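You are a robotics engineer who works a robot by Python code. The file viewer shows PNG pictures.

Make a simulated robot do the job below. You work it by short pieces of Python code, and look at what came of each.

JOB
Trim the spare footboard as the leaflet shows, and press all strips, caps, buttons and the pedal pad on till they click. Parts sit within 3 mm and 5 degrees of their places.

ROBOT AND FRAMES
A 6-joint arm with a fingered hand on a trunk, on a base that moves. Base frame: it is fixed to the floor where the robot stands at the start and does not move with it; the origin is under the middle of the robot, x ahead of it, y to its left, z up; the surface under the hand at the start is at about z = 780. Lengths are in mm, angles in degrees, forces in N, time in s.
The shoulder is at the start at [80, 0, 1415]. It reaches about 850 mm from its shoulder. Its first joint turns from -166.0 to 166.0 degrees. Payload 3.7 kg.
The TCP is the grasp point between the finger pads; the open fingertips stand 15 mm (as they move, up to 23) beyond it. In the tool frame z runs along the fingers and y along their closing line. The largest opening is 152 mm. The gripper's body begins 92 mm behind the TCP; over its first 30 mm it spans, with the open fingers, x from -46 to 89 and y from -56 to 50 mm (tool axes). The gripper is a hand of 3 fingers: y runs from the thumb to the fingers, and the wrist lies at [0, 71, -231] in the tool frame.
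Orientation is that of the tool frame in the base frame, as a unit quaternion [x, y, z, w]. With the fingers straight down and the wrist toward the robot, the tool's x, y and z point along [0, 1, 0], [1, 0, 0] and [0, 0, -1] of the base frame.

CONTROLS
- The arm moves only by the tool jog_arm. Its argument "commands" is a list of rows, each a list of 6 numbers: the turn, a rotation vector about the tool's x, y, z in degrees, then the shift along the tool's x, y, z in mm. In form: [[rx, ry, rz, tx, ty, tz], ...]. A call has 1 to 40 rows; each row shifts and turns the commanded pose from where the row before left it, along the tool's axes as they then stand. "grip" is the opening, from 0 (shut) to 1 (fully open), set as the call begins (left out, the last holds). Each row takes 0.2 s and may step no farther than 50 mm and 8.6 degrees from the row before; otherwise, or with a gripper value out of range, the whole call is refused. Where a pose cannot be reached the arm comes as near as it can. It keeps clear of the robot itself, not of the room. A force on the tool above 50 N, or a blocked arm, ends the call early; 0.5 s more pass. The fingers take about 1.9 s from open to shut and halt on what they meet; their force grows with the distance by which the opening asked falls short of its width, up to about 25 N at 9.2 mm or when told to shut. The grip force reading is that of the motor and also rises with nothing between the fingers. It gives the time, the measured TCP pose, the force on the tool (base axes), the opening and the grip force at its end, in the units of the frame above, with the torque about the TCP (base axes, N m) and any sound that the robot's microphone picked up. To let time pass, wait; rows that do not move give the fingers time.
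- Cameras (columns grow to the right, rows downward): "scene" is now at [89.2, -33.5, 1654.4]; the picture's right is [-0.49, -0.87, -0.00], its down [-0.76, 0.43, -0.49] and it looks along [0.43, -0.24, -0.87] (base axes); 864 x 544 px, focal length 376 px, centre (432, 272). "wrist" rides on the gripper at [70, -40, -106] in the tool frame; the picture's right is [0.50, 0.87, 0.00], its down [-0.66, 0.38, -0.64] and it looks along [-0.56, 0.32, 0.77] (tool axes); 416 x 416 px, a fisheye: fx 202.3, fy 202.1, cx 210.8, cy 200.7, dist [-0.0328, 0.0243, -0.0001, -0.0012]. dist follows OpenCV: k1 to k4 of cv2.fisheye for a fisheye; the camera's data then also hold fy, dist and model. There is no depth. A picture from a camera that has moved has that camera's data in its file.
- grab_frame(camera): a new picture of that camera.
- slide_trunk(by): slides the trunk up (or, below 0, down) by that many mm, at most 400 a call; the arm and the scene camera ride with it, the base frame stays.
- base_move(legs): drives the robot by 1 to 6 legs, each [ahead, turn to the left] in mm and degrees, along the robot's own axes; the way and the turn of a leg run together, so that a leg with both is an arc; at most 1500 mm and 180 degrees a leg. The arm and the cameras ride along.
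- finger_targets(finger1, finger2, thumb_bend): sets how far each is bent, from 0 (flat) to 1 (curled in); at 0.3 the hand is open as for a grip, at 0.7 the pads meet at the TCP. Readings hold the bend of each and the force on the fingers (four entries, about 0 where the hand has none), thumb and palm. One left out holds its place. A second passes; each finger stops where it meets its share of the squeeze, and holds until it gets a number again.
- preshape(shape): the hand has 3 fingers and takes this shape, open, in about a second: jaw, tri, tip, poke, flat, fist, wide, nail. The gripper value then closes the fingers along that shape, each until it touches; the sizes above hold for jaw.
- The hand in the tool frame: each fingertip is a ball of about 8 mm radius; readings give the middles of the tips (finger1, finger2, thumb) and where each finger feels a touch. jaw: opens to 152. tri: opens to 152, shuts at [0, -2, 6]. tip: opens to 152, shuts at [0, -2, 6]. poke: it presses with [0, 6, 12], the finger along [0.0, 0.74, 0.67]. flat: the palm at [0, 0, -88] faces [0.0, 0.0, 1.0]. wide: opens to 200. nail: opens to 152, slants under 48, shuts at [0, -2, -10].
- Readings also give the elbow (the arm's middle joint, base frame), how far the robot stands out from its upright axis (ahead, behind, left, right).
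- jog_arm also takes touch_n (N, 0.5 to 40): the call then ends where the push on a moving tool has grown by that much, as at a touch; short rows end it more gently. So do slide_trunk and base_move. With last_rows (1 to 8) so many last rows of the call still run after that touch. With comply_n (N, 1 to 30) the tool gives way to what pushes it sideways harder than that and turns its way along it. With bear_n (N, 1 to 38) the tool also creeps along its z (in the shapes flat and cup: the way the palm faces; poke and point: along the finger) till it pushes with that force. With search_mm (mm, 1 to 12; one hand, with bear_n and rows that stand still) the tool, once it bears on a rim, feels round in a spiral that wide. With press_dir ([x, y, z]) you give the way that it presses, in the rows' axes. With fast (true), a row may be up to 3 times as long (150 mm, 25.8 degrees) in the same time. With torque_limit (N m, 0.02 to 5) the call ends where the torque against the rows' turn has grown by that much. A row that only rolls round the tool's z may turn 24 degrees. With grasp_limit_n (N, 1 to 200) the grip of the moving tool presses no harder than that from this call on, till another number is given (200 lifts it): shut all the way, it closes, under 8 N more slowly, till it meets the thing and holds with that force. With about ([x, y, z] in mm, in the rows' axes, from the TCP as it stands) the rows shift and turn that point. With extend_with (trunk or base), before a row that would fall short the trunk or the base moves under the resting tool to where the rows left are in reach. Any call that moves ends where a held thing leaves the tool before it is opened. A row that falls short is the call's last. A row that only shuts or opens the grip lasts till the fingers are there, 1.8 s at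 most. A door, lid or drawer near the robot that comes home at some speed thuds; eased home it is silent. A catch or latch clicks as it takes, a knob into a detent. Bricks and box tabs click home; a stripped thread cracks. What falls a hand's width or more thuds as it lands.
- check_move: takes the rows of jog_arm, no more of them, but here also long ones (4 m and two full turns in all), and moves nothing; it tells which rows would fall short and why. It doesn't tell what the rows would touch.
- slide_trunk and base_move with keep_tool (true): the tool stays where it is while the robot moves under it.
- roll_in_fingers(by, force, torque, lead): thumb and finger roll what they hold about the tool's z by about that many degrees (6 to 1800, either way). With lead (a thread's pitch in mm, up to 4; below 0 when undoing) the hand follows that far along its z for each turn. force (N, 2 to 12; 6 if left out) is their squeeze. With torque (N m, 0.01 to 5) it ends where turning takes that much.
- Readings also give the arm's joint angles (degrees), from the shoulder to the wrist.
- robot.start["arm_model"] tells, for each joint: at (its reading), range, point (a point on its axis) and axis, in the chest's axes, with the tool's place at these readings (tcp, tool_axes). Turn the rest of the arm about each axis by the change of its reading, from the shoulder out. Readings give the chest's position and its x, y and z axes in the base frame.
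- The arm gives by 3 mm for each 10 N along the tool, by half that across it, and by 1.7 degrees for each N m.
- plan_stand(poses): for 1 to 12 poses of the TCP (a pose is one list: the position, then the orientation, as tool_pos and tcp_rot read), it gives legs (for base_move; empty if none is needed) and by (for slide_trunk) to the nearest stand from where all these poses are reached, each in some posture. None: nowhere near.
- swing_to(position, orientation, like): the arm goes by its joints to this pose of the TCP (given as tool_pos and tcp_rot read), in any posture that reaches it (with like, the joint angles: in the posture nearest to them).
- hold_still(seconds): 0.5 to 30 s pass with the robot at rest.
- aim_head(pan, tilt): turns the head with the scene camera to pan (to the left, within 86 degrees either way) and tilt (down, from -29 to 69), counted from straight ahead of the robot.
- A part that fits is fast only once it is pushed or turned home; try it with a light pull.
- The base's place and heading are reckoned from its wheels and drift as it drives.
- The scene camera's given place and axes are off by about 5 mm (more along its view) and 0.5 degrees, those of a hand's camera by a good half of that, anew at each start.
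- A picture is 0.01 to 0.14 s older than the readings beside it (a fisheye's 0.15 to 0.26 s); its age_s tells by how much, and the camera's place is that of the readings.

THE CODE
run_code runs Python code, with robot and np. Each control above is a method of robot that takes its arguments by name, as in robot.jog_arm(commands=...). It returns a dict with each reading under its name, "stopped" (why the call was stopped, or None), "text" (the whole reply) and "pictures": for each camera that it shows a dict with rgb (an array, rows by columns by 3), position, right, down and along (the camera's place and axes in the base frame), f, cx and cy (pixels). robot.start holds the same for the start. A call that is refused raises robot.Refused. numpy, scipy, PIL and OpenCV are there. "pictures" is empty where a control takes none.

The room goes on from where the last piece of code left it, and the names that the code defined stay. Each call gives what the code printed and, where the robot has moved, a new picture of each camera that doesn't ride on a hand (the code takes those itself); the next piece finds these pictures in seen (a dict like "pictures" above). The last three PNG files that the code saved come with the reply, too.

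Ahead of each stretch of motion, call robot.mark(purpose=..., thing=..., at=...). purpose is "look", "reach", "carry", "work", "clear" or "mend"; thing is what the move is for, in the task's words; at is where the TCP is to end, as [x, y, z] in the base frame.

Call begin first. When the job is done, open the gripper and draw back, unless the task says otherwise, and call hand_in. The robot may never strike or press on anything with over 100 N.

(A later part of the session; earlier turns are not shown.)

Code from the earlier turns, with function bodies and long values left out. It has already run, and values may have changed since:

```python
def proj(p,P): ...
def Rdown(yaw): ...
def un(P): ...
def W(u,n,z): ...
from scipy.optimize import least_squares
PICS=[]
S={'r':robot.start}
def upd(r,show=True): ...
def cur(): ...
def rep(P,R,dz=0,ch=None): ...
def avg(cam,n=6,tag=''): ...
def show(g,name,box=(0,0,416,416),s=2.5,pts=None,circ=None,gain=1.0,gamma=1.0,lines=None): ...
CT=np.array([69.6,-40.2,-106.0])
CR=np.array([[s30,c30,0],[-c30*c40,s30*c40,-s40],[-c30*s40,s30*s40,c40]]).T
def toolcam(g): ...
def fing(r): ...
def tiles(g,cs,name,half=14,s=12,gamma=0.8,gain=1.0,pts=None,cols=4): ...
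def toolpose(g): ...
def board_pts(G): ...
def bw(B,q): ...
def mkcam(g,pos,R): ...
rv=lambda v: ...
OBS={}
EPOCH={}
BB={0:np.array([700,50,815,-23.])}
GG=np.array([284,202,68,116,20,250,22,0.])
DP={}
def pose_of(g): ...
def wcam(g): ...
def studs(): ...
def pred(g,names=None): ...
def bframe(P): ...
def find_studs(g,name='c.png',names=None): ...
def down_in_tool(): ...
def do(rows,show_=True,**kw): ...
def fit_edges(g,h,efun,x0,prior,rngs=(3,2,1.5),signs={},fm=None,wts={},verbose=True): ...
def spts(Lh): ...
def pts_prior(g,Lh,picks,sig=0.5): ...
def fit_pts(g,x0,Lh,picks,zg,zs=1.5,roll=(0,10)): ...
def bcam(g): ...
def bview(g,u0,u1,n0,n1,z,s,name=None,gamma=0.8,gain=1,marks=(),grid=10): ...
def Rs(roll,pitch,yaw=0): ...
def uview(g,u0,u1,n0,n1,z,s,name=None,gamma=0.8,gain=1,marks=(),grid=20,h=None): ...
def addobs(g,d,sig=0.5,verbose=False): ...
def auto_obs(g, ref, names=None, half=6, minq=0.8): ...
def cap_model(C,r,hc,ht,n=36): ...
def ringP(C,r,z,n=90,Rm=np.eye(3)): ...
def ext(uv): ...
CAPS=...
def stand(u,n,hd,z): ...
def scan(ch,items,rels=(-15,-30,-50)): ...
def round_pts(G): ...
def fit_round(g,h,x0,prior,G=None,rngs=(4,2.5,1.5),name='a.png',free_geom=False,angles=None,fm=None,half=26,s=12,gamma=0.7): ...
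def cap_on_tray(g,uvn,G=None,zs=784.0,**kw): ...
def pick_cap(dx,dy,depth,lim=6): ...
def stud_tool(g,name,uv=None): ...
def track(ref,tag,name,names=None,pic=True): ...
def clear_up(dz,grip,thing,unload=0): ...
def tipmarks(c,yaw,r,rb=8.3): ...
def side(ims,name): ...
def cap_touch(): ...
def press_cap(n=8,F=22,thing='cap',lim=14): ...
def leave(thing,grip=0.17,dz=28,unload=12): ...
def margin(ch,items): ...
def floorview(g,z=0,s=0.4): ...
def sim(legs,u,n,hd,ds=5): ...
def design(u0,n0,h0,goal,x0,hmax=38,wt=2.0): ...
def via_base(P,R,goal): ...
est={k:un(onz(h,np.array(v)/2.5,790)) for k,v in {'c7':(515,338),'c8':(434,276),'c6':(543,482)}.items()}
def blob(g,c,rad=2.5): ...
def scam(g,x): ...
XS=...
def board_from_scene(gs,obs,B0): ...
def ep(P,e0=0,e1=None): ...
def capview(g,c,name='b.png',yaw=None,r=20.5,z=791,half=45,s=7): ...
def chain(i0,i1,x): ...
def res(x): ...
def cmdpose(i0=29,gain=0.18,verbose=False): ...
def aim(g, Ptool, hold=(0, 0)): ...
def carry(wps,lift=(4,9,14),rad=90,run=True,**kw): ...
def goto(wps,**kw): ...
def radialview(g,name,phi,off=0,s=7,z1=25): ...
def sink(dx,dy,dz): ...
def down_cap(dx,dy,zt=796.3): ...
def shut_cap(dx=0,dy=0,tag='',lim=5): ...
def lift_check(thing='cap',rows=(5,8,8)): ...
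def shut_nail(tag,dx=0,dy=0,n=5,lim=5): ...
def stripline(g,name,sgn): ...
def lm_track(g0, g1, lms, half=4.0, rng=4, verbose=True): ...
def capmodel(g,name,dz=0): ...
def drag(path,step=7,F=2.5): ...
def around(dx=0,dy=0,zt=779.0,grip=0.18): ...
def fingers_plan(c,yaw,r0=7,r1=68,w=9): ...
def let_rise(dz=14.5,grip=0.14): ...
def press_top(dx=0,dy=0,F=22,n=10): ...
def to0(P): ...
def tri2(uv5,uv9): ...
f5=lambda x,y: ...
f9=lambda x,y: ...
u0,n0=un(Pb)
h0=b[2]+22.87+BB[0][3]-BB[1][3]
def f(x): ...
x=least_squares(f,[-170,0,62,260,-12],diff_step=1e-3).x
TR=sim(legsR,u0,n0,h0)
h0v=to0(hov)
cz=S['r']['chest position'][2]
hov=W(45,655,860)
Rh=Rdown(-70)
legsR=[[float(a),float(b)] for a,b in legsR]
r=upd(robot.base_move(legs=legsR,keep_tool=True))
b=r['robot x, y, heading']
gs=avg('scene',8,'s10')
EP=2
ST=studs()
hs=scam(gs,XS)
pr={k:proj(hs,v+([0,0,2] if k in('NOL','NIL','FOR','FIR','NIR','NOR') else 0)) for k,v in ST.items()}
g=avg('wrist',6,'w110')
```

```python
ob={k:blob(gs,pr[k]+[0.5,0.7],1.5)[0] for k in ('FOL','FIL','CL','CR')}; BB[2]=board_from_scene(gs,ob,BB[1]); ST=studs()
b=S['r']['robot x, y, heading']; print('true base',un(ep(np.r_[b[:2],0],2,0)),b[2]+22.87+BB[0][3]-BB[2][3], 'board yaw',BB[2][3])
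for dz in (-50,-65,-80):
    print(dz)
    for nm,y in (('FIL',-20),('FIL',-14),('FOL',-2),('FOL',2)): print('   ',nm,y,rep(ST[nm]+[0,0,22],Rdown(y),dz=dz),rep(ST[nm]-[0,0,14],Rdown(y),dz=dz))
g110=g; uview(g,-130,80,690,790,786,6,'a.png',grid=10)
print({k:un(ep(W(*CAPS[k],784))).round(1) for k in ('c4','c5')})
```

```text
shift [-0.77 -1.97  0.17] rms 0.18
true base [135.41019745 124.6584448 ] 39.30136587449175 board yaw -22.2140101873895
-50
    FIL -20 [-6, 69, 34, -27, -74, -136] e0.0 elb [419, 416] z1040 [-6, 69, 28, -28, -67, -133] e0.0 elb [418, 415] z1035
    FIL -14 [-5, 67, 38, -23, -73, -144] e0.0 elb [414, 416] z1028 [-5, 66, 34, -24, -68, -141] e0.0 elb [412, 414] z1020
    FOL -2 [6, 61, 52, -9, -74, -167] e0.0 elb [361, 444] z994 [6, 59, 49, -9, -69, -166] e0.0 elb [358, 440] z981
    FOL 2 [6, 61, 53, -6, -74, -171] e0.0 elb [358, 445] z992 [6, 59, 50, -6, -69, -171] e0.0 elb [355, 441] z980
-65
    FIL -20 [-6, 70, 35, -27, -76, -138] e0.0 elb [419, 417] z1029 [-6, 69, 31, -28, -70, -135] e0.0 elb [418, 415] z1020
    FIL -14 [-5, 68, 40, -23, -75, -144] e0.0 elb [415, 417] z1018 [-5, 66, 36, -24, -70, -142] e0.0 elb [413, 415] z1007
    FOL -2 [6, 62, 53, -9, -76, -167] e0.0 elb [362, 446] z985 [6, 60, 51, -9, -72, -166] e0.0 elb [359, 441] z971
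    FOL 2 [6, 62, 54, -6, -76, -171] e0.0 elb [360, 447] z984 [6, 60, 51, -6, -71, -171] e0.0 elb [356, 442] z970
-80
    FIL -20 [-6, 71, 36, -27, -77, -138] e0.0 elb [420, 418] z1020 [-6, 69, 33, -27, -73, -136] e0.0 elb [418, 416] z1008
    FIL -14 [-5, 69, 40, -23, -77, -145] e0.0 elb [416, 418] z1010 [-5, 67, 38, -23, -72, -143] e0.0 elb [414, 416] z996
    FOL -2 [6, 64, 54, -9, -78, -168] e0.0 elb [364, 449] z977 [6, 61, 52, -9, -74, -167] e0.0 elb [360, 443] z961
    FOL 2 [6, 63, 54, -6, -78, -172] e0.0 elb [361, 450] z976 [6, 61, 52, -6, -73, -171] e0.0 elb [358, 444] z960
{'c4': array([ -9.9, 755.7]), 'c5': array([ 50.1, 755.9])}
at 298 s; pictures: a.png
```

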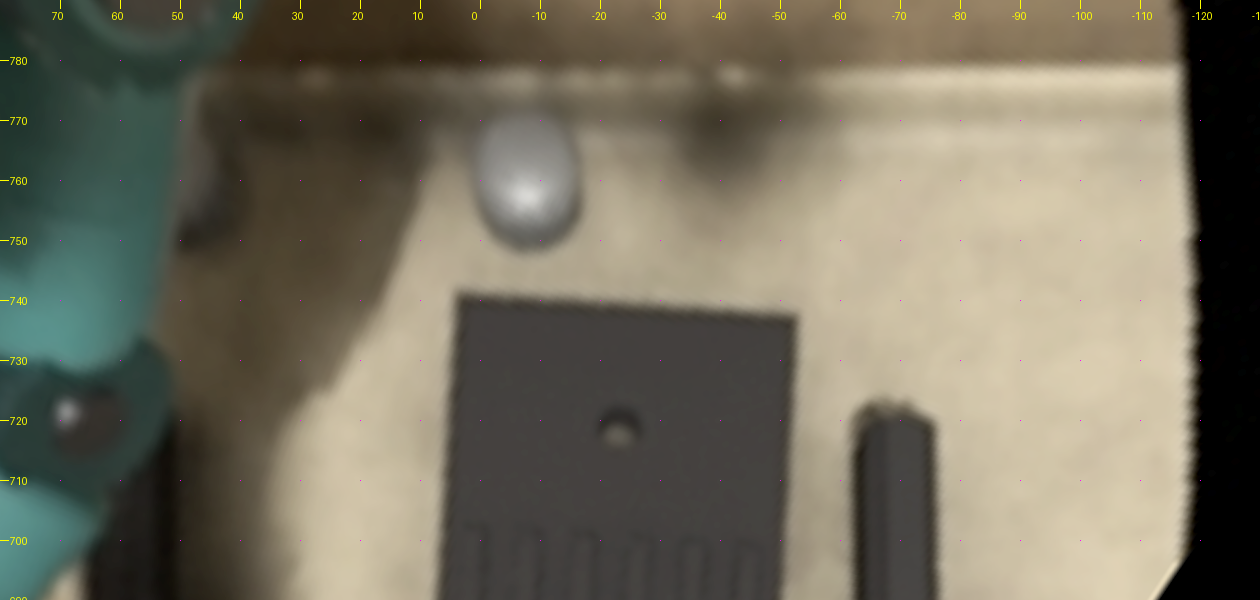

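```python
est['c4']=np.array([-7.8,757.3]); est['c5']=np.array([52.0,758.0])
r=goto([(W(*est['c4'],874),Rdown(-85))])
r=upd(robot.slide_trunk(by=-50))
robot.mark(purpose='look',thing='footboard and tray',at=[float(v) for v in cur()[0].round(0)])
r=upd(robot.aim_head(pan=-30,tilt=46),False)
g=avg('wrist',6,'w111'); xc=cap_on_tray(g,est['c4']); p,R=pose_of(g); cc=un(p+R@xc[:3]); d=aim(g,xc[:3])
uview(g,-130,80,690,790,790,6,'b.png',grid=10,marks=[cc])
```

```text
max err 0.0 J6min -100 J7 -153..-137 J4min 59 elbow zmin 936 (n 424)
[[41, 676, 865], [20, 711, 869], [-1, 745, 873], [-8, 757, 874]]
t 298.9 pos [698.0, -301.9, 873.5] un [ -6.9 760.5] yaw -84.61 z [-0.0022  0.0039 -1.    ] F [0.0, -0.6, 1.0] T [-0.03, -0.03, -0.02] w 10.2 gf 0.1 stop None {"joints allow a turn about the tool's z of": [40.0, -30.0]}
   tips [[12.3, 7.5, -9.8], [-12.4, 6.9, -10.0], [-0.1, -13.0, -10.3]] ff [0.0, 0.1, 0.0, 0.0, 0.0, 0.0] bend [0.73, 0.73, 0.6]
t 300.1 pos [696.8, -302.2, 823.6] un [ -7.6 759.5] yaw -84.50 z [-1.e-04  2.e-03 -1.e+00] F [0.6, -0.3, 0.4] T [0.01, 0.0, -0.01] w 10.2 gf 0.1 stop None {}
round fit [ 1.670e+00 -2.120e+00  3.966e+01  6.000e-02 -2.000e-02 -0.000e+00] n 41 median 0.31 mad 0.31
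  world [ -9.3 757.8]
seen [ 1.7 -2.1 39.7] from commanded [-0.8 -2.  39.6]
at 302 s; pictures: scene, a.png, b.png
```

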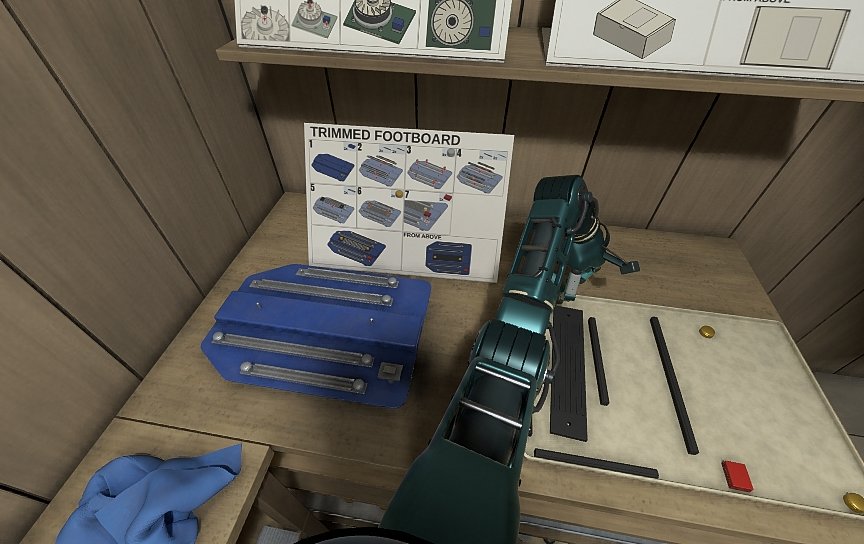

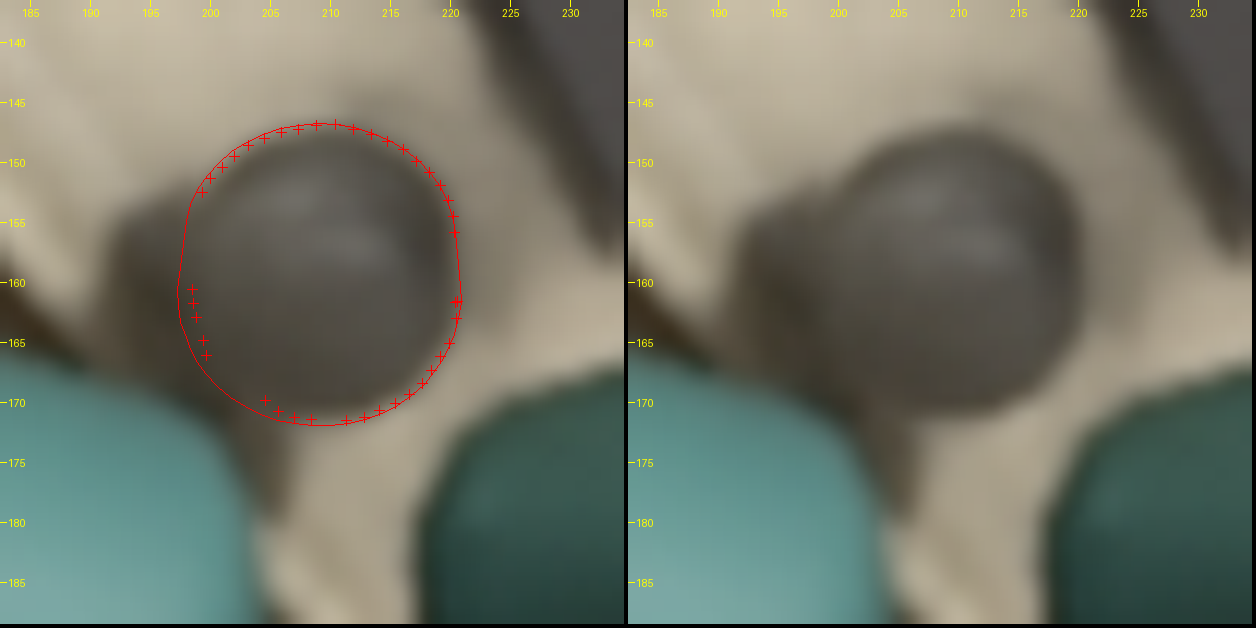

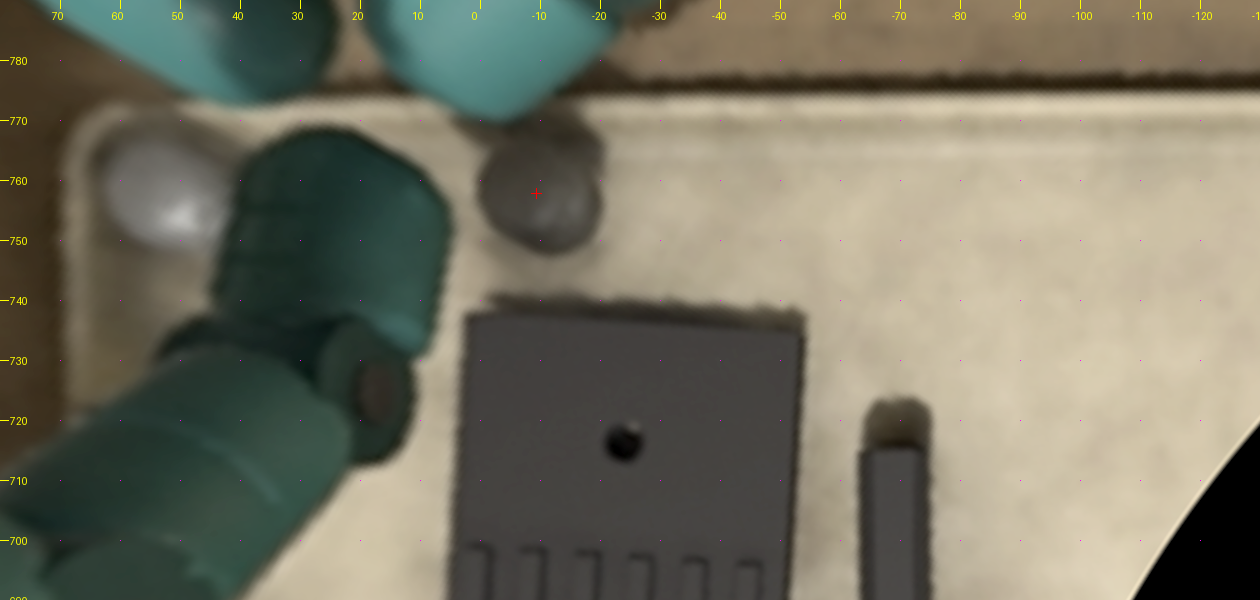

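```python
def touch_top(dx,dy):
    pc,Rc=cmdpose(); D=pc[2]-796
    rows=[[0,0,0,dx*f,dy*f,D/5] for f in (0.45,0.35,0.2,0,0)]+[[0,0,0,0,0,2]]*5
    r=do(rows,touch_n=2); fing(r); return r
robot.mark(purpose='reach',thing='cap',at=[float(v) for v in W(-9.5,757.5,792).round(0)])
r=touch_top(0.0,-1.8)
g=avg('wrist',5,'w112'); I1=show(g,None,box=(130,110,320,300),s=4,gamma=0.6)
ok=r['stopped'] and 789.5<r['tool_pos'][2]<795 and np.hypot(*(un(r['tool_pos'])-cc))<3.5; print(ok)
if ok:
    robot.mark(purpose='work',thing='cap',at=[float(v) for v in W(-92,736,792).round(0)])
    r=drag([(-30,754.5),(-62,752),(-92,736)],step=9)
    g=avg('wrist',5,'w113')
side([I1,show(g,None,box=(130,110,320,300),s=4,gamma=0.6)],'b.png')
```

```text
t 304.1 pos [696.1, -303.4, 793.6] un [ -9.  759.3] yaw -84.50 z [-1.e-04  2.e-03 -1.e+00] F [0.2, 0.3, 1.5] T [0.0, 0.0, 0.01] w 10.2 gf 0.0 stop stopped in row 9: the force on the tool changed by as much as was asked; the commanded pose now lies on the row's line, as far along as the tool got {'touch': [[6.8, 4.5, -1.8], None, None], "joints allow a turn about the tool's z of": [30.0, -30.0], 'stopped in row 9': "the force on the tool changed by as much as was asked; the commanded pose now lies on the row's line, as far along as the tool got"}
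   tips [[12.3, 6.8, -10.4], [-12.4, 6.9, -10.0], [-0.1, -13.0, -10.3]] ff [0.7, 0.0, 0.1, 0.0, 0.1, 0.0] bend [0.73, 0.73, 0.6]
True
13
t 307.3 pos [644.2, -371.4, 793.8] un [-91.8 737.9] yaw -84.84 z [ 0.0023 -0.0059 -1.    ] F [0.1, 0.2, 3.2] T [0.03, 0.0, -0.01] w 10.3 gf 0.1 stop None {'touch': [None, [-6.7, 4.2, -2.6], [-0.7, -8.0, -2.1]], "joints allow a turn about the tool's z of": [30.0, -20.0]}
   tips [[12.5, 7.0, -10.3], [-10.6, 6.3, -10.7], [-0.1, -13.0, -10.3]] ff [0.0, 2.5, 0.0, 0.0, 0.6, 0.0] bend [0.72, 0.73, 0.6]
at 307 s; pictures: scene, b.png
```

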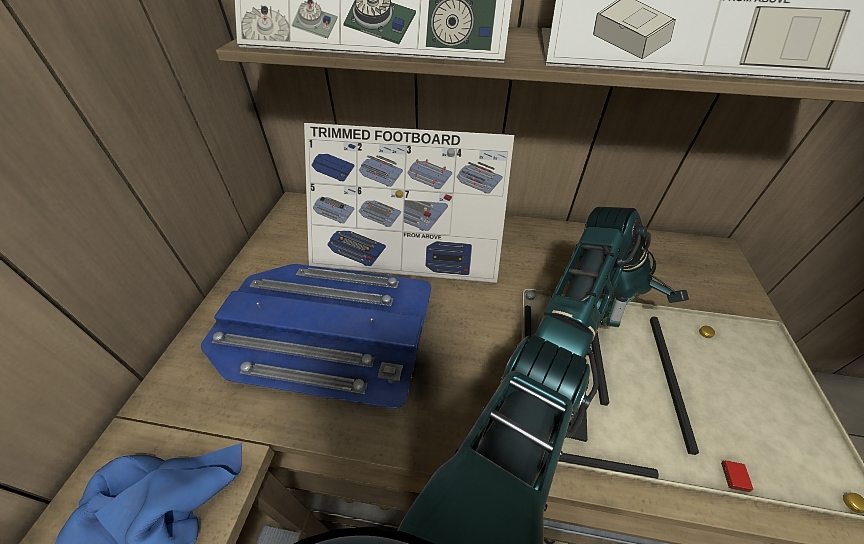

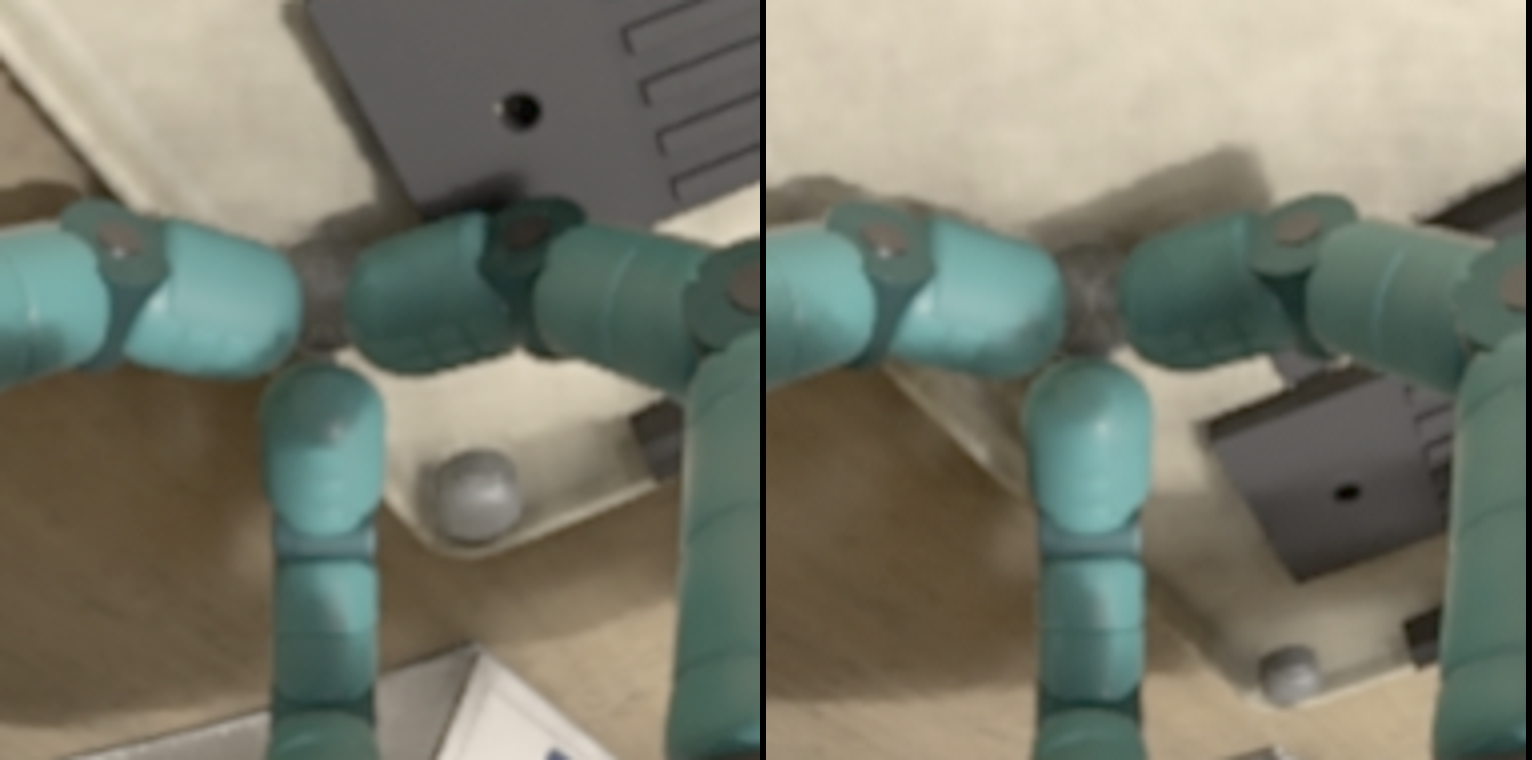

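```python
robot.mark(purpose='reach',thing='cap',at=[float(v) for v in W(-92,737,782).round(0)])
r=around(0,0,zt=779.6,grip=0.175)
g=avg('wrist',5,'w114'); p,R=pose_of(g); xc=cap_on_tray(g,un(p),zs=p[2]+2.3)
```

```text
t 308.9 pos [645.0, -370.1, 782.5] un [-90.3 738.1] yaw -84.84 z [ 0.0023 -0.0059 -1.    ] F [1.0, 0.4, 3.0] T [0.04, -0.02, 0.02] w 26.8 gf 0.0 stop None {'touch': [[19.1, 10.8, -1.2], [-18.7, 11.4, -1.4], [-0.9, -21.3, -3.0]], "joints allow a turn about the tool's z of": [30.0, -20.0]}
   tips [[19.4, 11.0, -10.6], [-18.4, 11.4, -9.6], [-0.6, -22.2, -9.6]] ff [1.0, 1.5, 0.0, 0.0, 0.9, 0.0] bend [0.69, 0.69, 0.55]
round fit [ 0.33 -0.56 -2.18 -0.25  0.11  0.  ] n 35 median 0.13 mad 0.14
  world [-90.7 737.9]
at 309 s; pictures: scene, a.png
```

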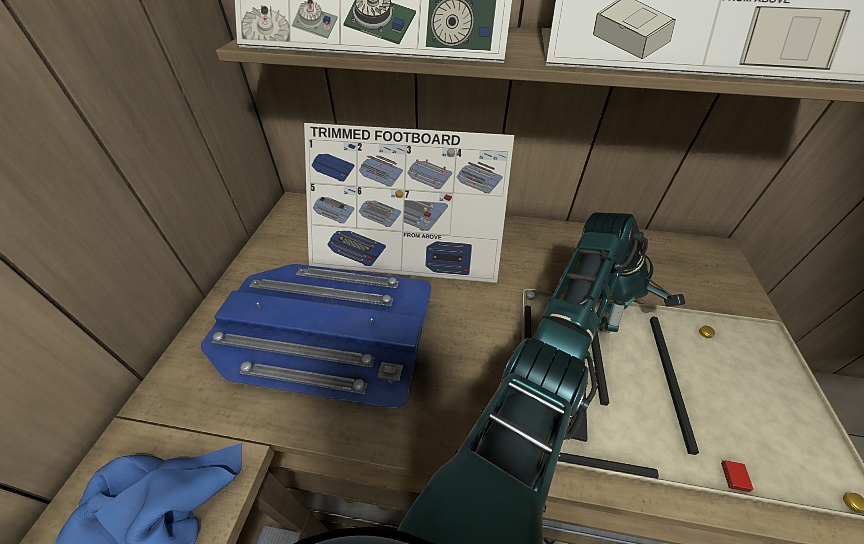

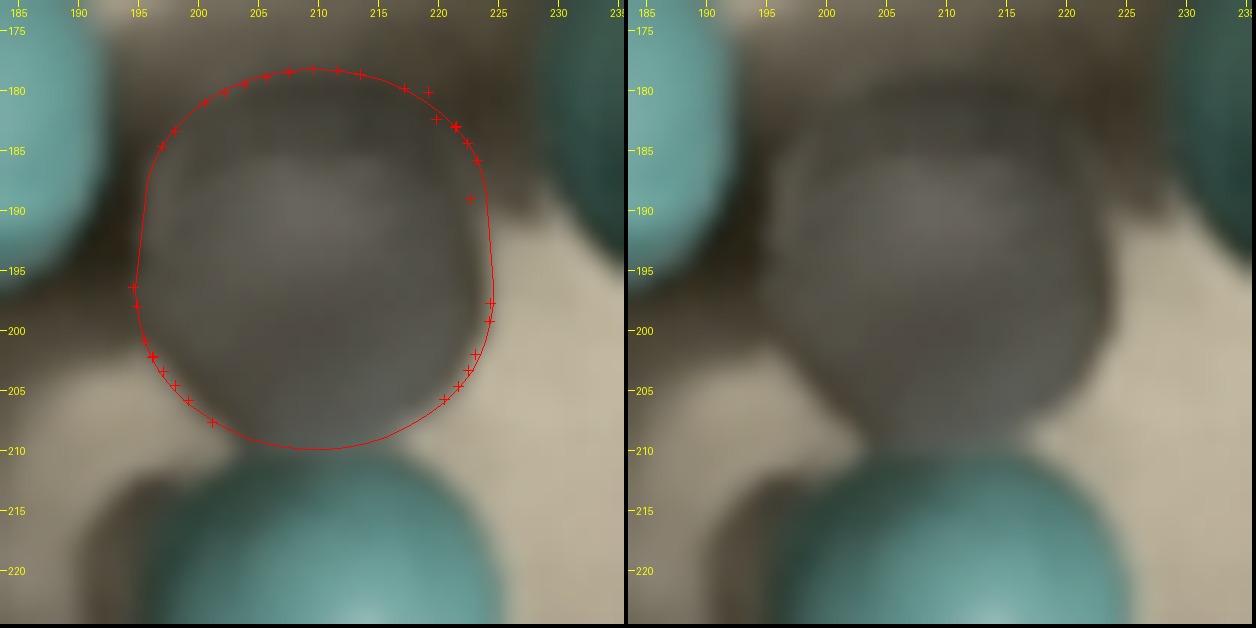

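```python
r=shut_nail('w115',0.1,-0.2)
def nail_ok(r): return all(t is not None for t in r.get('touch',[None])) and r['grip_force']>2 and np.hypot(*cap_touch())<2.5 and max(t[2] for t in r['touch'])<-6
print(cap_touch(),nail_ok(r))
if nail_ok(r):
    hold=cap_touch()*0.5; tgt=ST['FOL']-Rdown(0)@np.r_[hold,0]; tgt[2]=816-3+18.5
    robot.mark(purpose='carry',thing='cap',at=[float(v) for v in (tgt-[0,0,22]).round(0)])
    wps=[(W(10,725,832),Rdown(-72)),(W(250,712,846),Rdown(-38)),(W(460,718,846),Rdown(-8)),(tgt+[0,0,10],Rdown(0)),(tgt,Rdown(0))]
    r=carry(wps,lift=(6,8,10),rad=70); print(cap_touch())
    g=avg('wrist',6,'w116'); show(g,'b.png',gamma=0.7,pts=list(pred(g).values())); find_studs(g)
```

```text
t 310.1 pos [643.6, -369.9, 782.0] un [-90.7 736.8] yaw -84.84 z [ 3.e-04 -6.e-03 -1.e+00] F [-0.4, -1.4, 2.1] T [0.02, -0.04, 0.0] w 15.9 gf 5.1 stop None {'mean force': [0.18, -0.02, 2.7], 'touch': [[9.1, 6.2, -10.1], [-9.6, 5.0, -9.4], [-0.1, -9.5, -9.4]], "joints allow a turn about the tool's z of": [30.0, -20.0]}
   tips [[12.8, 8.1, -10.8], [-12.5, 7.4, -10.2], [0.1, -15.3, -11.4]] ff [4.1, 4.0, 0.0, 0.0, 3.6, 0.1] bend [0.72, 0.72, 0.58]
[0.04782339 0.95891878] True
max err 0.0 J6min -100 J7 -169..-142 J4min 51 elbow zmin 908 (n 445)
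[[-72, 734, 811], [-38, 730, 820], [2, 727, 828], [42, 723, 833], [83, 721, 836], [124, 719, 839], [165, 717, 841], [206, 715, 843], [247, 713, 845], [288, 713, 846], [329, 714, 846], [371, 715, 846], [412, 717, 846], [453, 718, 845], [494, 719, 844], [522, 720, 841], [530, 720, 832]]
t 314.6 pos [870.9, 207.1, 830.3] un [529.3 722. ] yaw -0.32 z [-0.0028  0.0028 -1.    ] F [0.3, 0.8, 0.0] T [0.0, 0.02, -0.02] w 15.2 gf 4.9 stop None {'touch': [[7.1, 5.0, -10.6], [-7.5, 5.1, -12.3], [-0.6, -8.1, -11.2]], "joints allow a turn about the tool's z of": [40.0, 0.0]}
   tips [[12.8, 8.1, -10.8], [-12.5, 7.4, -10.2], [0.1, -15.3, -10.3]] ff [3.0, 3.3, 0.0, 0.0, 2.5, 0.0] bend [0.72, 0.72, 0.59]
[-0.23119044  0.49619591]
{'FOL': [211.2, 176.2], 'FIL': [178.6, 248.5], 'CL': [255.9, 278.0], 'NIL': [245.9, 290.1]}
at 315 s; pictures: scene, b.png, c.png
```

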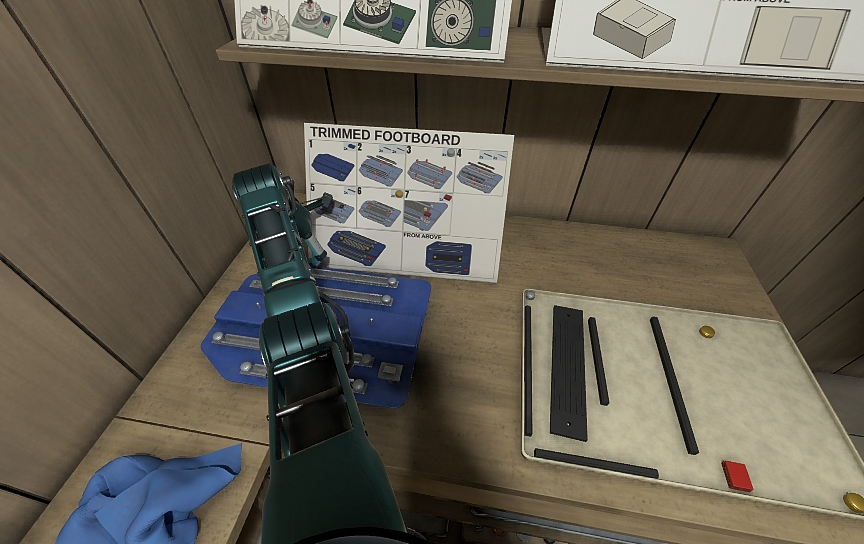

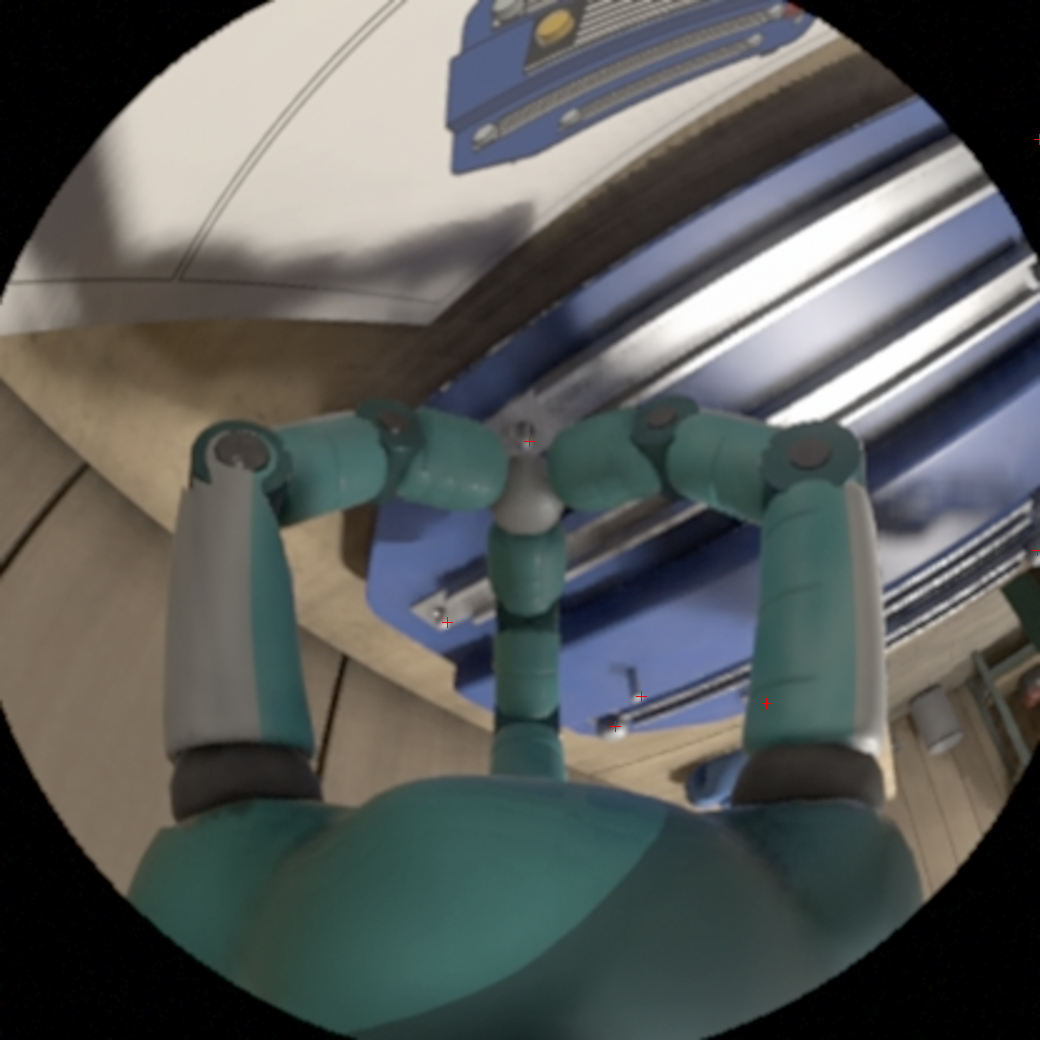

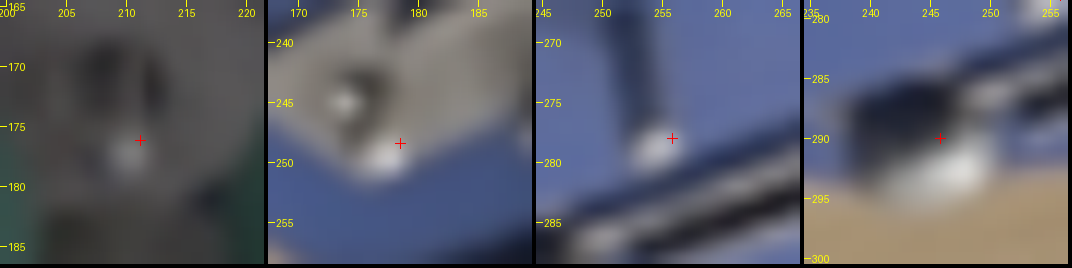

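```python
B2=BB[2].copy()
def relocate(gs_obs,sig=(2,2,1.0,0.12)):
    # board pose of this epoch + small pose errors of the given pictures
    bp=board_pts(GG); B0=BPRI[EP]; ids=[i for i in OBS2 if OBS2[i][0]==EP]
    def f(x):
        out=[x[:4]/sig]
        for k,i in enumerate(ids):
            g_=PICS[i]; d=x[4+6*k:10+6*k]; p,R=toolpose(g_); R=rv(d[3:])@R; h=mkcam(g_,p+d[:3]+R@CT,R@CR); ob=OBS2[i][1]; M=np.array(list(ob.values()))
            out+=[d[:3]/0.7,d[3:]/0.14,((proj(h,bw(B0+x[:4],np.array([bp[n] for n in ob])))-M[:,:2])/M[:,2:3]).ravel()]
        return np.concatenate(out)
    x=least_squares(f,np.zeros(4+6*len(ids)),loss='soft_l1',f_scale=2).x; BB[EP]=B0+x[:4]
    for k,i in enumerate(ids): DP[i]=x[4+6*k:10+6*k]
    print('board shift',x[:4].round(2))
OBS2={}; BPRI={2:B2}
def addobs(g,d,sig=0.5):
    ob={k:(v[0],v[1],v[2] if len(v)>2 else sig) for k,v in d.items()}; OBS2[g['id']]=(EP,ob); OBS[g['id']]=ob; EPOCH[g['id']]=EP
    relocate(None); h=wcam(g); ST=studs(); print('res',{k:(proj(h,ST[k])-np.array(v[:2])).round(1).tolist() for k,v in d.items()},'DP',DP[g['id']].round(2))
addobs(g,{'FOL':(209.2,176.9,0.4),'FIL':(177.0,249.4),'CL':(254.3,278.7)})
s=stud_tool(g,'FOL',(209.2,176.9)); g116=g
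xh=fit_round(g,toolcam(g),[0,0.3,-3,0,0,0],lambda x:np.r_[(x[2]+3)/0.4,x[3:6]/2],name='a.png',rngs=(2.5,1.5))
hold=(cap_touch()+2*xh[:2])/3; print(hold); d=aim(g,s,hold); print(d)
```

```text
board shift [ 0.97  0.96  0.37 -0.02]
res {'FOL': [-0.1, 0.1], 'FIL': [0.1, -0.3], 'CL': [0.2, 0.0]} DP [-0.12 -0.11 -0.18 -0.03 -0.    0.03]
stud in tool [-1.5  -0.17 15.82] direct [-1.41 -0.16 15.82]
round fit [-0.92  0.32 -3.    0.07 -0.03  0.09] n 8 median 0.03 mad 0.12
[-0.68978737  0.38204725]
seen [-1.5 -0.2 15.8] from commanded [-1.2 -0.3 16.9]
[-0.48471485 -0.67455822 16.88696585]
at 315 s; pictures: a.png
```

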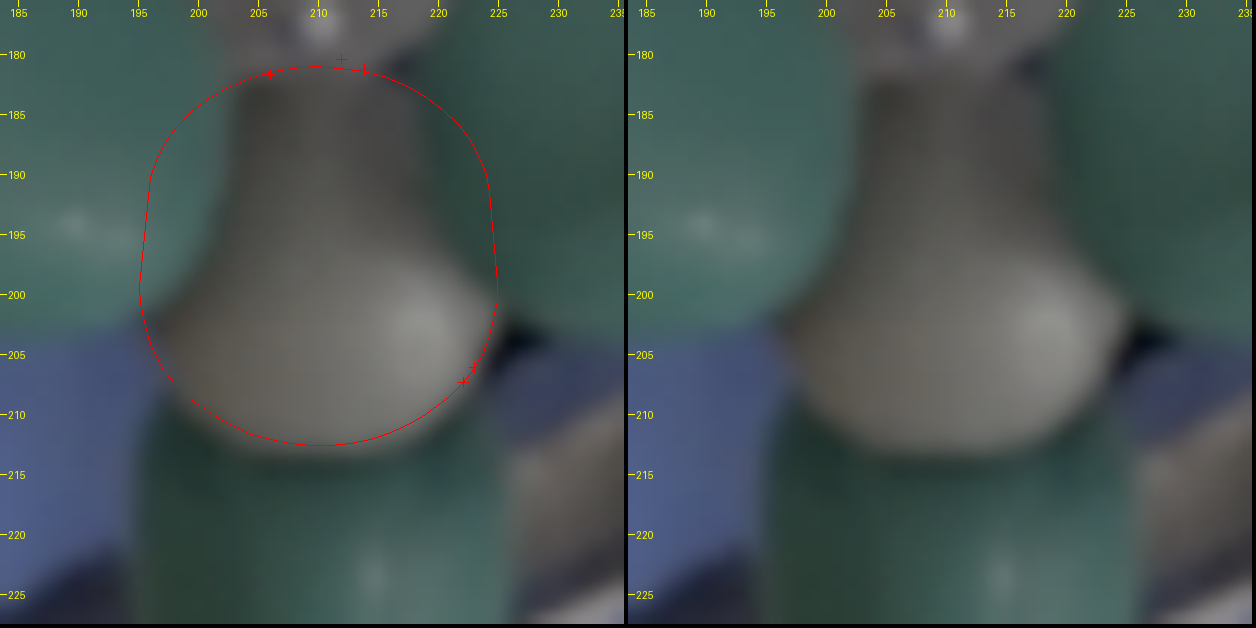

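```python
hold=np.array([-0.3,0.3]); r=sink(-0.95,-0.55,12.8)
g=avg('wrist',5,'w117'); zb=studs()['FOL'][2]-6.3
lms={'FIL':((177.0,249.4),studs()['FIL'][2]),'CL':((254.3,278.7),studs()['CL'][2]),'leaf':((170.5,129),781.),'FIc':((164.8,244.5),zb),'wall':((212.5,157.5),zb+5.8)}
lm_track(g116,g,lms); s=stud_tool(g,'FOL'); d=aim(g,s,hold); print(d)
show(g,'b.png',box=(150,120,300,300),s=5,gamma=0.7,lines=stripline(g,'FOL',-1))
```

```text
t 315.7 pos [872.7, 209.0, 817.4] un [531.7 722.9] yaw -0.40 z [-0.0014  0.0014 -1.    ] F [-0.1, 0.0, 0.0] T [-0.01, 0.0, 0.0] w 14.4 gf 5.0 stop None {'touch': [[7.3, 4.4, -10.7], [-7.9, 4.1, -11.4], [-1.1, -9.1, -12.2]], "joints allow a turn about the tool's z of": [40.0, 0.0]}
FIL q 0.96 [0.   0.25]
CL q 0.79 [0. 0.]
leaf q 0.98 [0.25 0.  ]
FIc q 1.00 [0. 0.]
wall q 0.86 [-2.    0.25]
DP [-0.06 -0.2   0.05  0.01 -0.03 -0.04] res [-0.1 -0.2 -0.1  0.  -0.4  0.2 -0.   0.1  1.7 -0.1]
stud in tool [-0.84  1.5   3.19] 
seen [-0.8  1.5  3.2] from commanded [-0.3  0.7  3.7]
[-0.00587454  0.38834554  3.73739675]
at 316 s; pictures: scene, b.png
```

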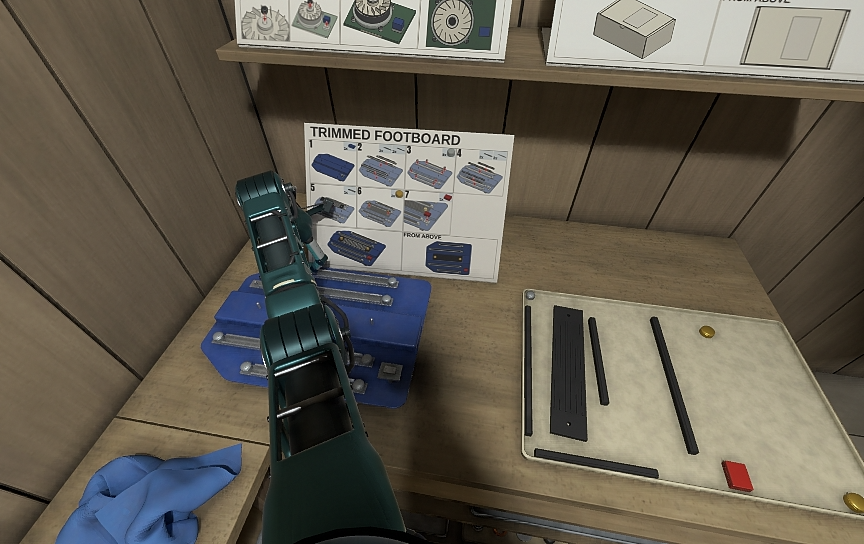

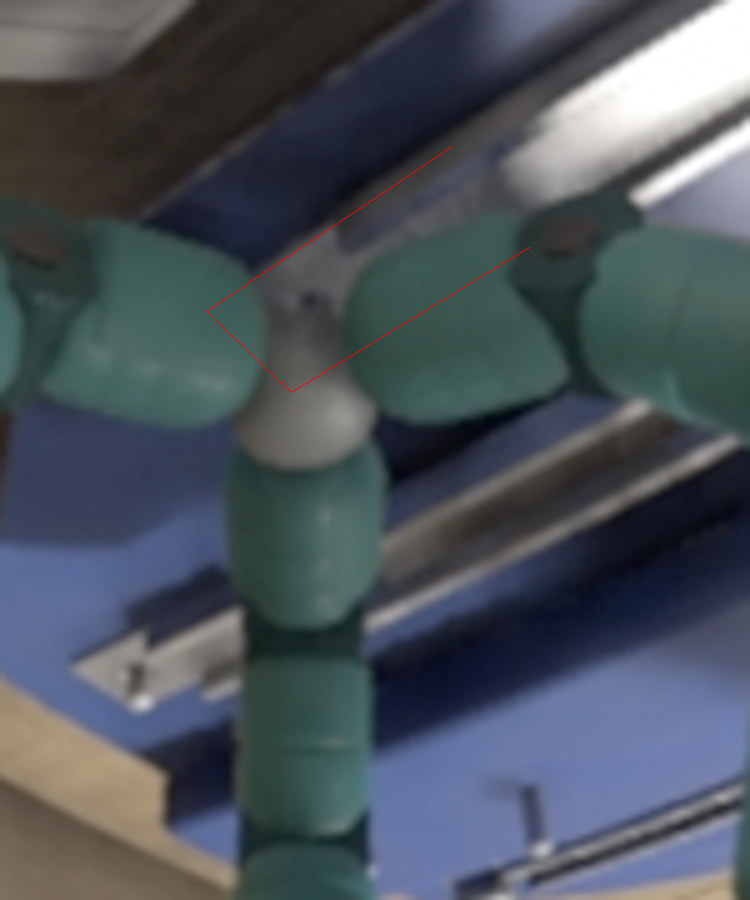

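```python
r=do([[0,0,0,-0.25,0.8,0]]+[[0]*6]*6,bear_n=4); fing(r)
g=avg('wrist',5,'w118'); lms.pop('wall'); lm_track(g116,g,lms,verbose=False); s=stud_tool(g,'FOL'); print(cap_touch())
show(g,'b.png',box=(150,130,300,280),s=6,gamma=0.7,lines=stripline(g,'FOL',-1))
```

```text
t 317.6 pos [872.4, 209.5, 806.8] un [532.1 722.4] yaw -0.40 z [-0.0014  0.0014 -1.    ] F [-0.4, -0.2, 1.5] T [-0.01, 0.01, 0.02] w 15.2 gf 4.9 stop None {'mean force': [0.09, -0.27, 0.9], 'touch': [[7.5, 8.2, -10.0], [-7.6, 5.6, -11.9], [-0.6, -8.5, -11.8]], "joints allow a turn about the tool's z of": [40.0, 0.0]}
   tips [[13.1, 7.3, -11.4], [-13.1, 8.0, -9.7], [0.1, -15.1, -11.5]] ff [5.6, 3.9, 0.0, 0.0, 2.4, 0.1] bend [0.73, 0.72, 0.58]
DP [-0.36 -0.62  0.29  0.03  0.   -0.08] res [ 0.1  0.1 -0.1 -0.1  0.2 -0.1 -0.4  0.2]
stud in tool [-0.59  0.89 -6.71] 
[0.95558608 1.05986543]
at 318 s; pictures: scene, b.png
```

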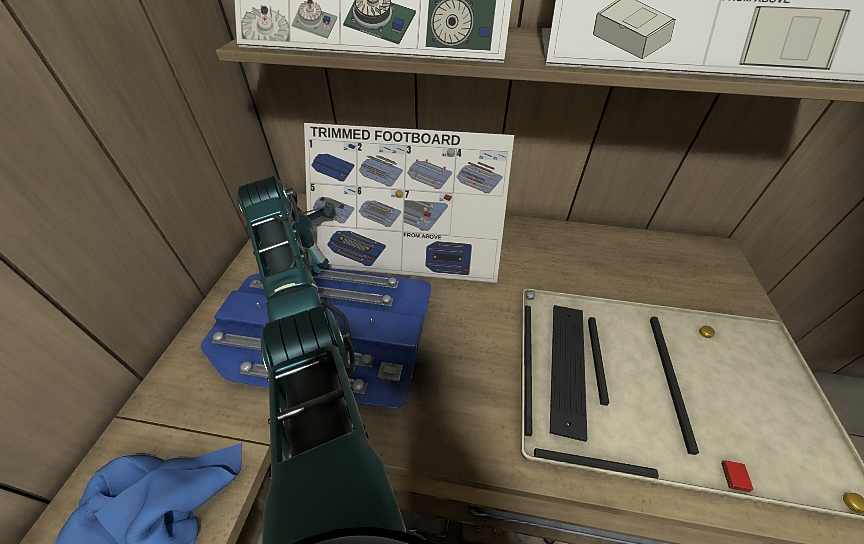

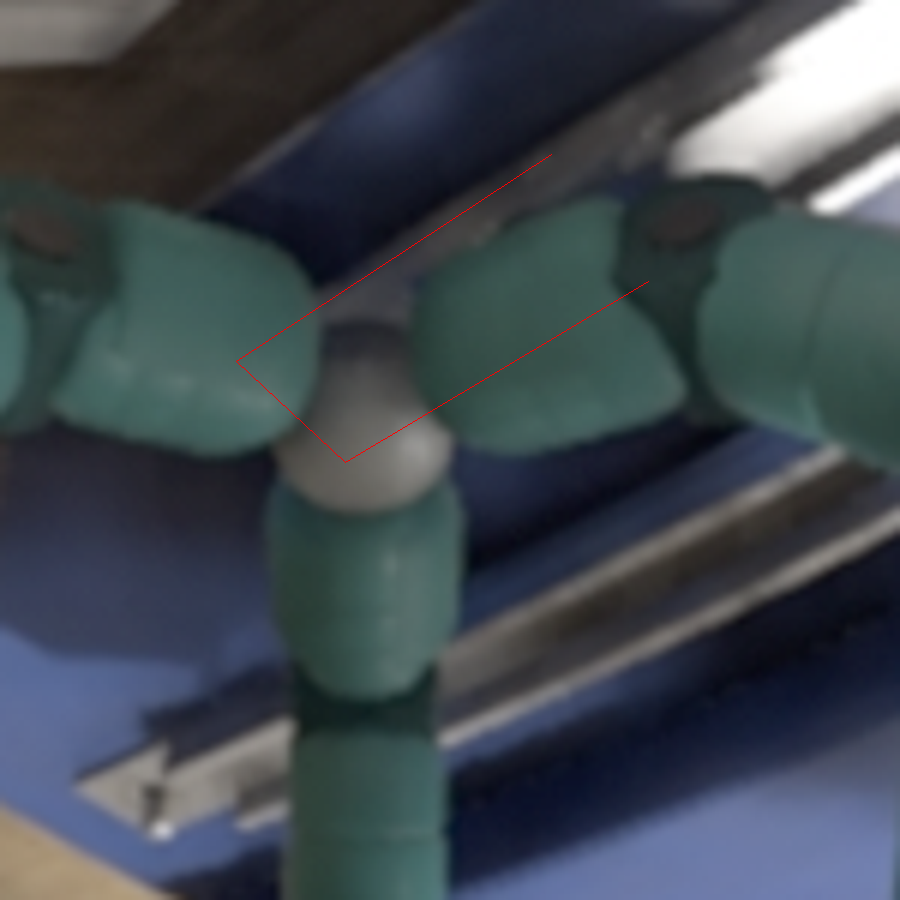

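```python
robot.mark(purpose='work',thing='cap',at=[872,209,816])
r=let_rise()
g=avg('wrist',5,'w119'); lm_track(g116,g,lms,verbose=False); s=stud_tool(g,'FOL'); d=aim(g,s)
show(g,'b.png',box=(165,145,255,235),s=8,gamma=0.6,lines=[capmodel(g,'FOL',0),capmodel(g,'FOL',6)])
```

```text
t 319.1 pos [871.6, 209.1, 820.2] un [531.4 721.8] yaw -0.49 z [ 0.      0.0028 -1.    ] F [0.7, 0.2, -0.5] T [0.01, 0.0, -0.01] w 20.9 gf 0.0 stop None {"joints allow a turn about the tool's z of": [40.0, 0.0]}
   tips [[15.9, 9.2, -11.4], [-15.9, 8.4, -10.1], [0.4, -18.3, -10.1]] ff [0.0, 0.0, 0.0, 0.0, 0.0, 0.0] bend [0.71, 0.71, 0.56]
DP [-0.04  0.08 -0.07 -0.01  0.   -0.01] res [ 0.2  0.  -0.2  0.  -0.  -0.1 -0.   0. ]
stud in tool [-0.35  1.15  7.01] 
seen [-0.3  1.2  7. ] from commanded [-0.2  0.6  6.5]
at 319 s; pictures: scene, b.png
```

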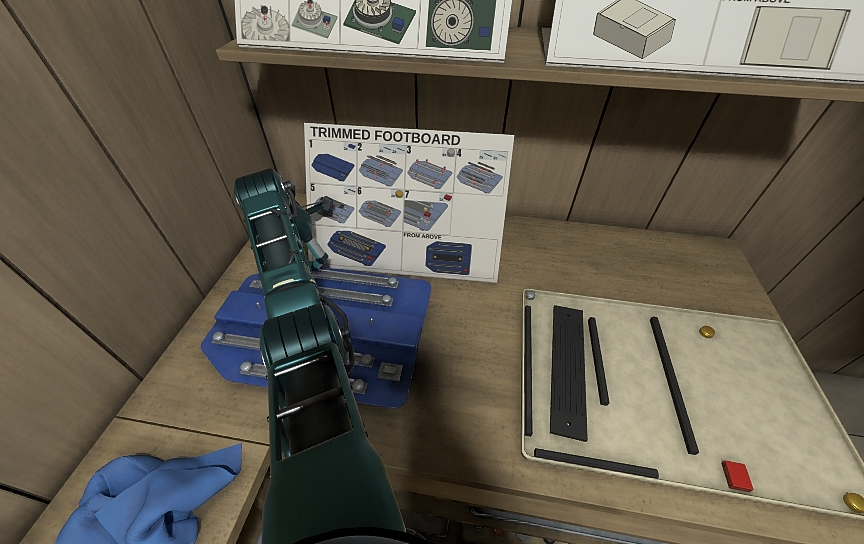

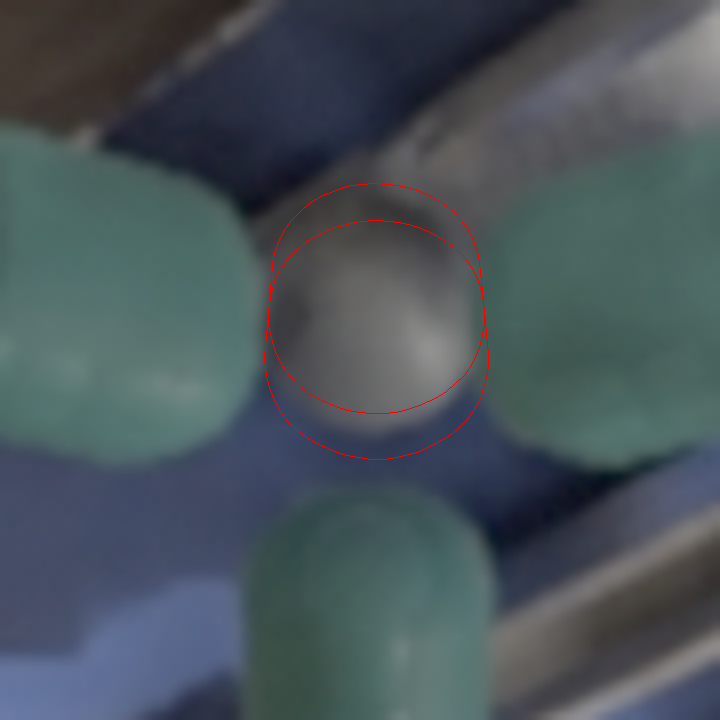

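```python
r=press_top(-0.4,0.3)
if r.get('heard')=='snap':
    r=clear_up(26,0.068,'cap',unload=14)
    pre=W(*est['c5'],824)
    robot.mark(purpose='reach',thing='cap',at=[float(v) for v in W(*est['c5'],792).round(0)])
    r=goto([(W(430,718,848),Rdown(-16)),(W(220,728,846),Rdown(-54)),(pre+[0,0,8],Rdown(-82)),(pre,Rdown(-82))])
    g=avg('wrist',6,'w120'); xc=cap_on_tray(g,est['c5']); p,R=pose_of(g); cc=un(p+R@xc[:3]); d=aim(g,xc[:3])
    uview(g,-50,90,680,790,789,8,'b.png',grid=10,marks=[cc]+fingers_plan(np.array([23,738.]),-82,12,48,8))
```

```text
t 321.8 pos [870.1, 208.7, 816.4] un [530.5 720.6] yaw -0.49 z [ 0.0142  0.0056 -0.9999] F [-4.7, -2.4, 21.2] T [0.02, 0.06, 0.01] w 0.0 gf 12.4 stop None {'mean force': [-3.97, -1.73, 15.98], 'touch': [None, [-3.9, 1.9, -7.6], None], "joints allow a turn about the tool's z of": [40.0, 0.0], 'heard': 'snap'}
   tips [[5.4, 3.5, -11.5], [-6.4, 4.5, -11.2], [0.4, -5.4, -10.8]] ff [0.1, 22.8, 0.1, 0.0, 0.0, 0.0] bend [0.76, 0.76, 0.9]
t 322.7 pos [871.7, 208.6, 841.4] un [531.  722.1] yaw -0.40 z [ 0.0014  0.0014 -1.    ] F [-0.3, 0.3, -0.5] T [0.0, 0.03, -0.01] w 9.9 gf 0.1 stop None {"joints allow a turn about the tool's z of": [40.0, 0.0]}
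max err 0.0 J6min -99 J7 -167..-137 J4min 57 elbow zmin 924 (n 453)
[[512, 720, 843], [479, 719, 845], [439, 719, 847], [400, 720, 847], [361, 721, 847], [321, 723, 847], [282, 725, 846], [243, 728, 845], [204, 733, 844], [165, 738, 841], [126, 745, 838], [88, 752, 835], [61, 756, 831], [52, 758, 824]]
t 325.9 pos [722.3, -249.0, 823.4] un [ 51.3 762.3] yaw -81.98 z [ 4.e-04 -6.e-03 -1.e+00] F [-0.1, 0.3, 0.0] T [0.02, 0.0, 0.0] w 10.1 gf 0.0 stop None {"joints allow a turn about the tool's z of": [40.0, -30.0]}
   tips [[11.9, 7.1, -9.9], [-11.5, 7.3, -10.1], [0.3, -13.5, -9.5]] ff [0.0, 0.0, 0.0, 0.0, 0.1, 0.0] bend [0.73, 0.73, 0.6]
round fit [ 5.670e+00 -1.030e+00  3.989e+01 -2.800e-01 -1.000e-02 -0.000e+00] n 47 median 0.21 mad 0.24
  world [ 47.8 757.6]
seen [ 5.7 -1.  39.9] from commanded [ 3.1 -2.9 39.8]
at 326 s; pictures: scene, a.png, b.png
```

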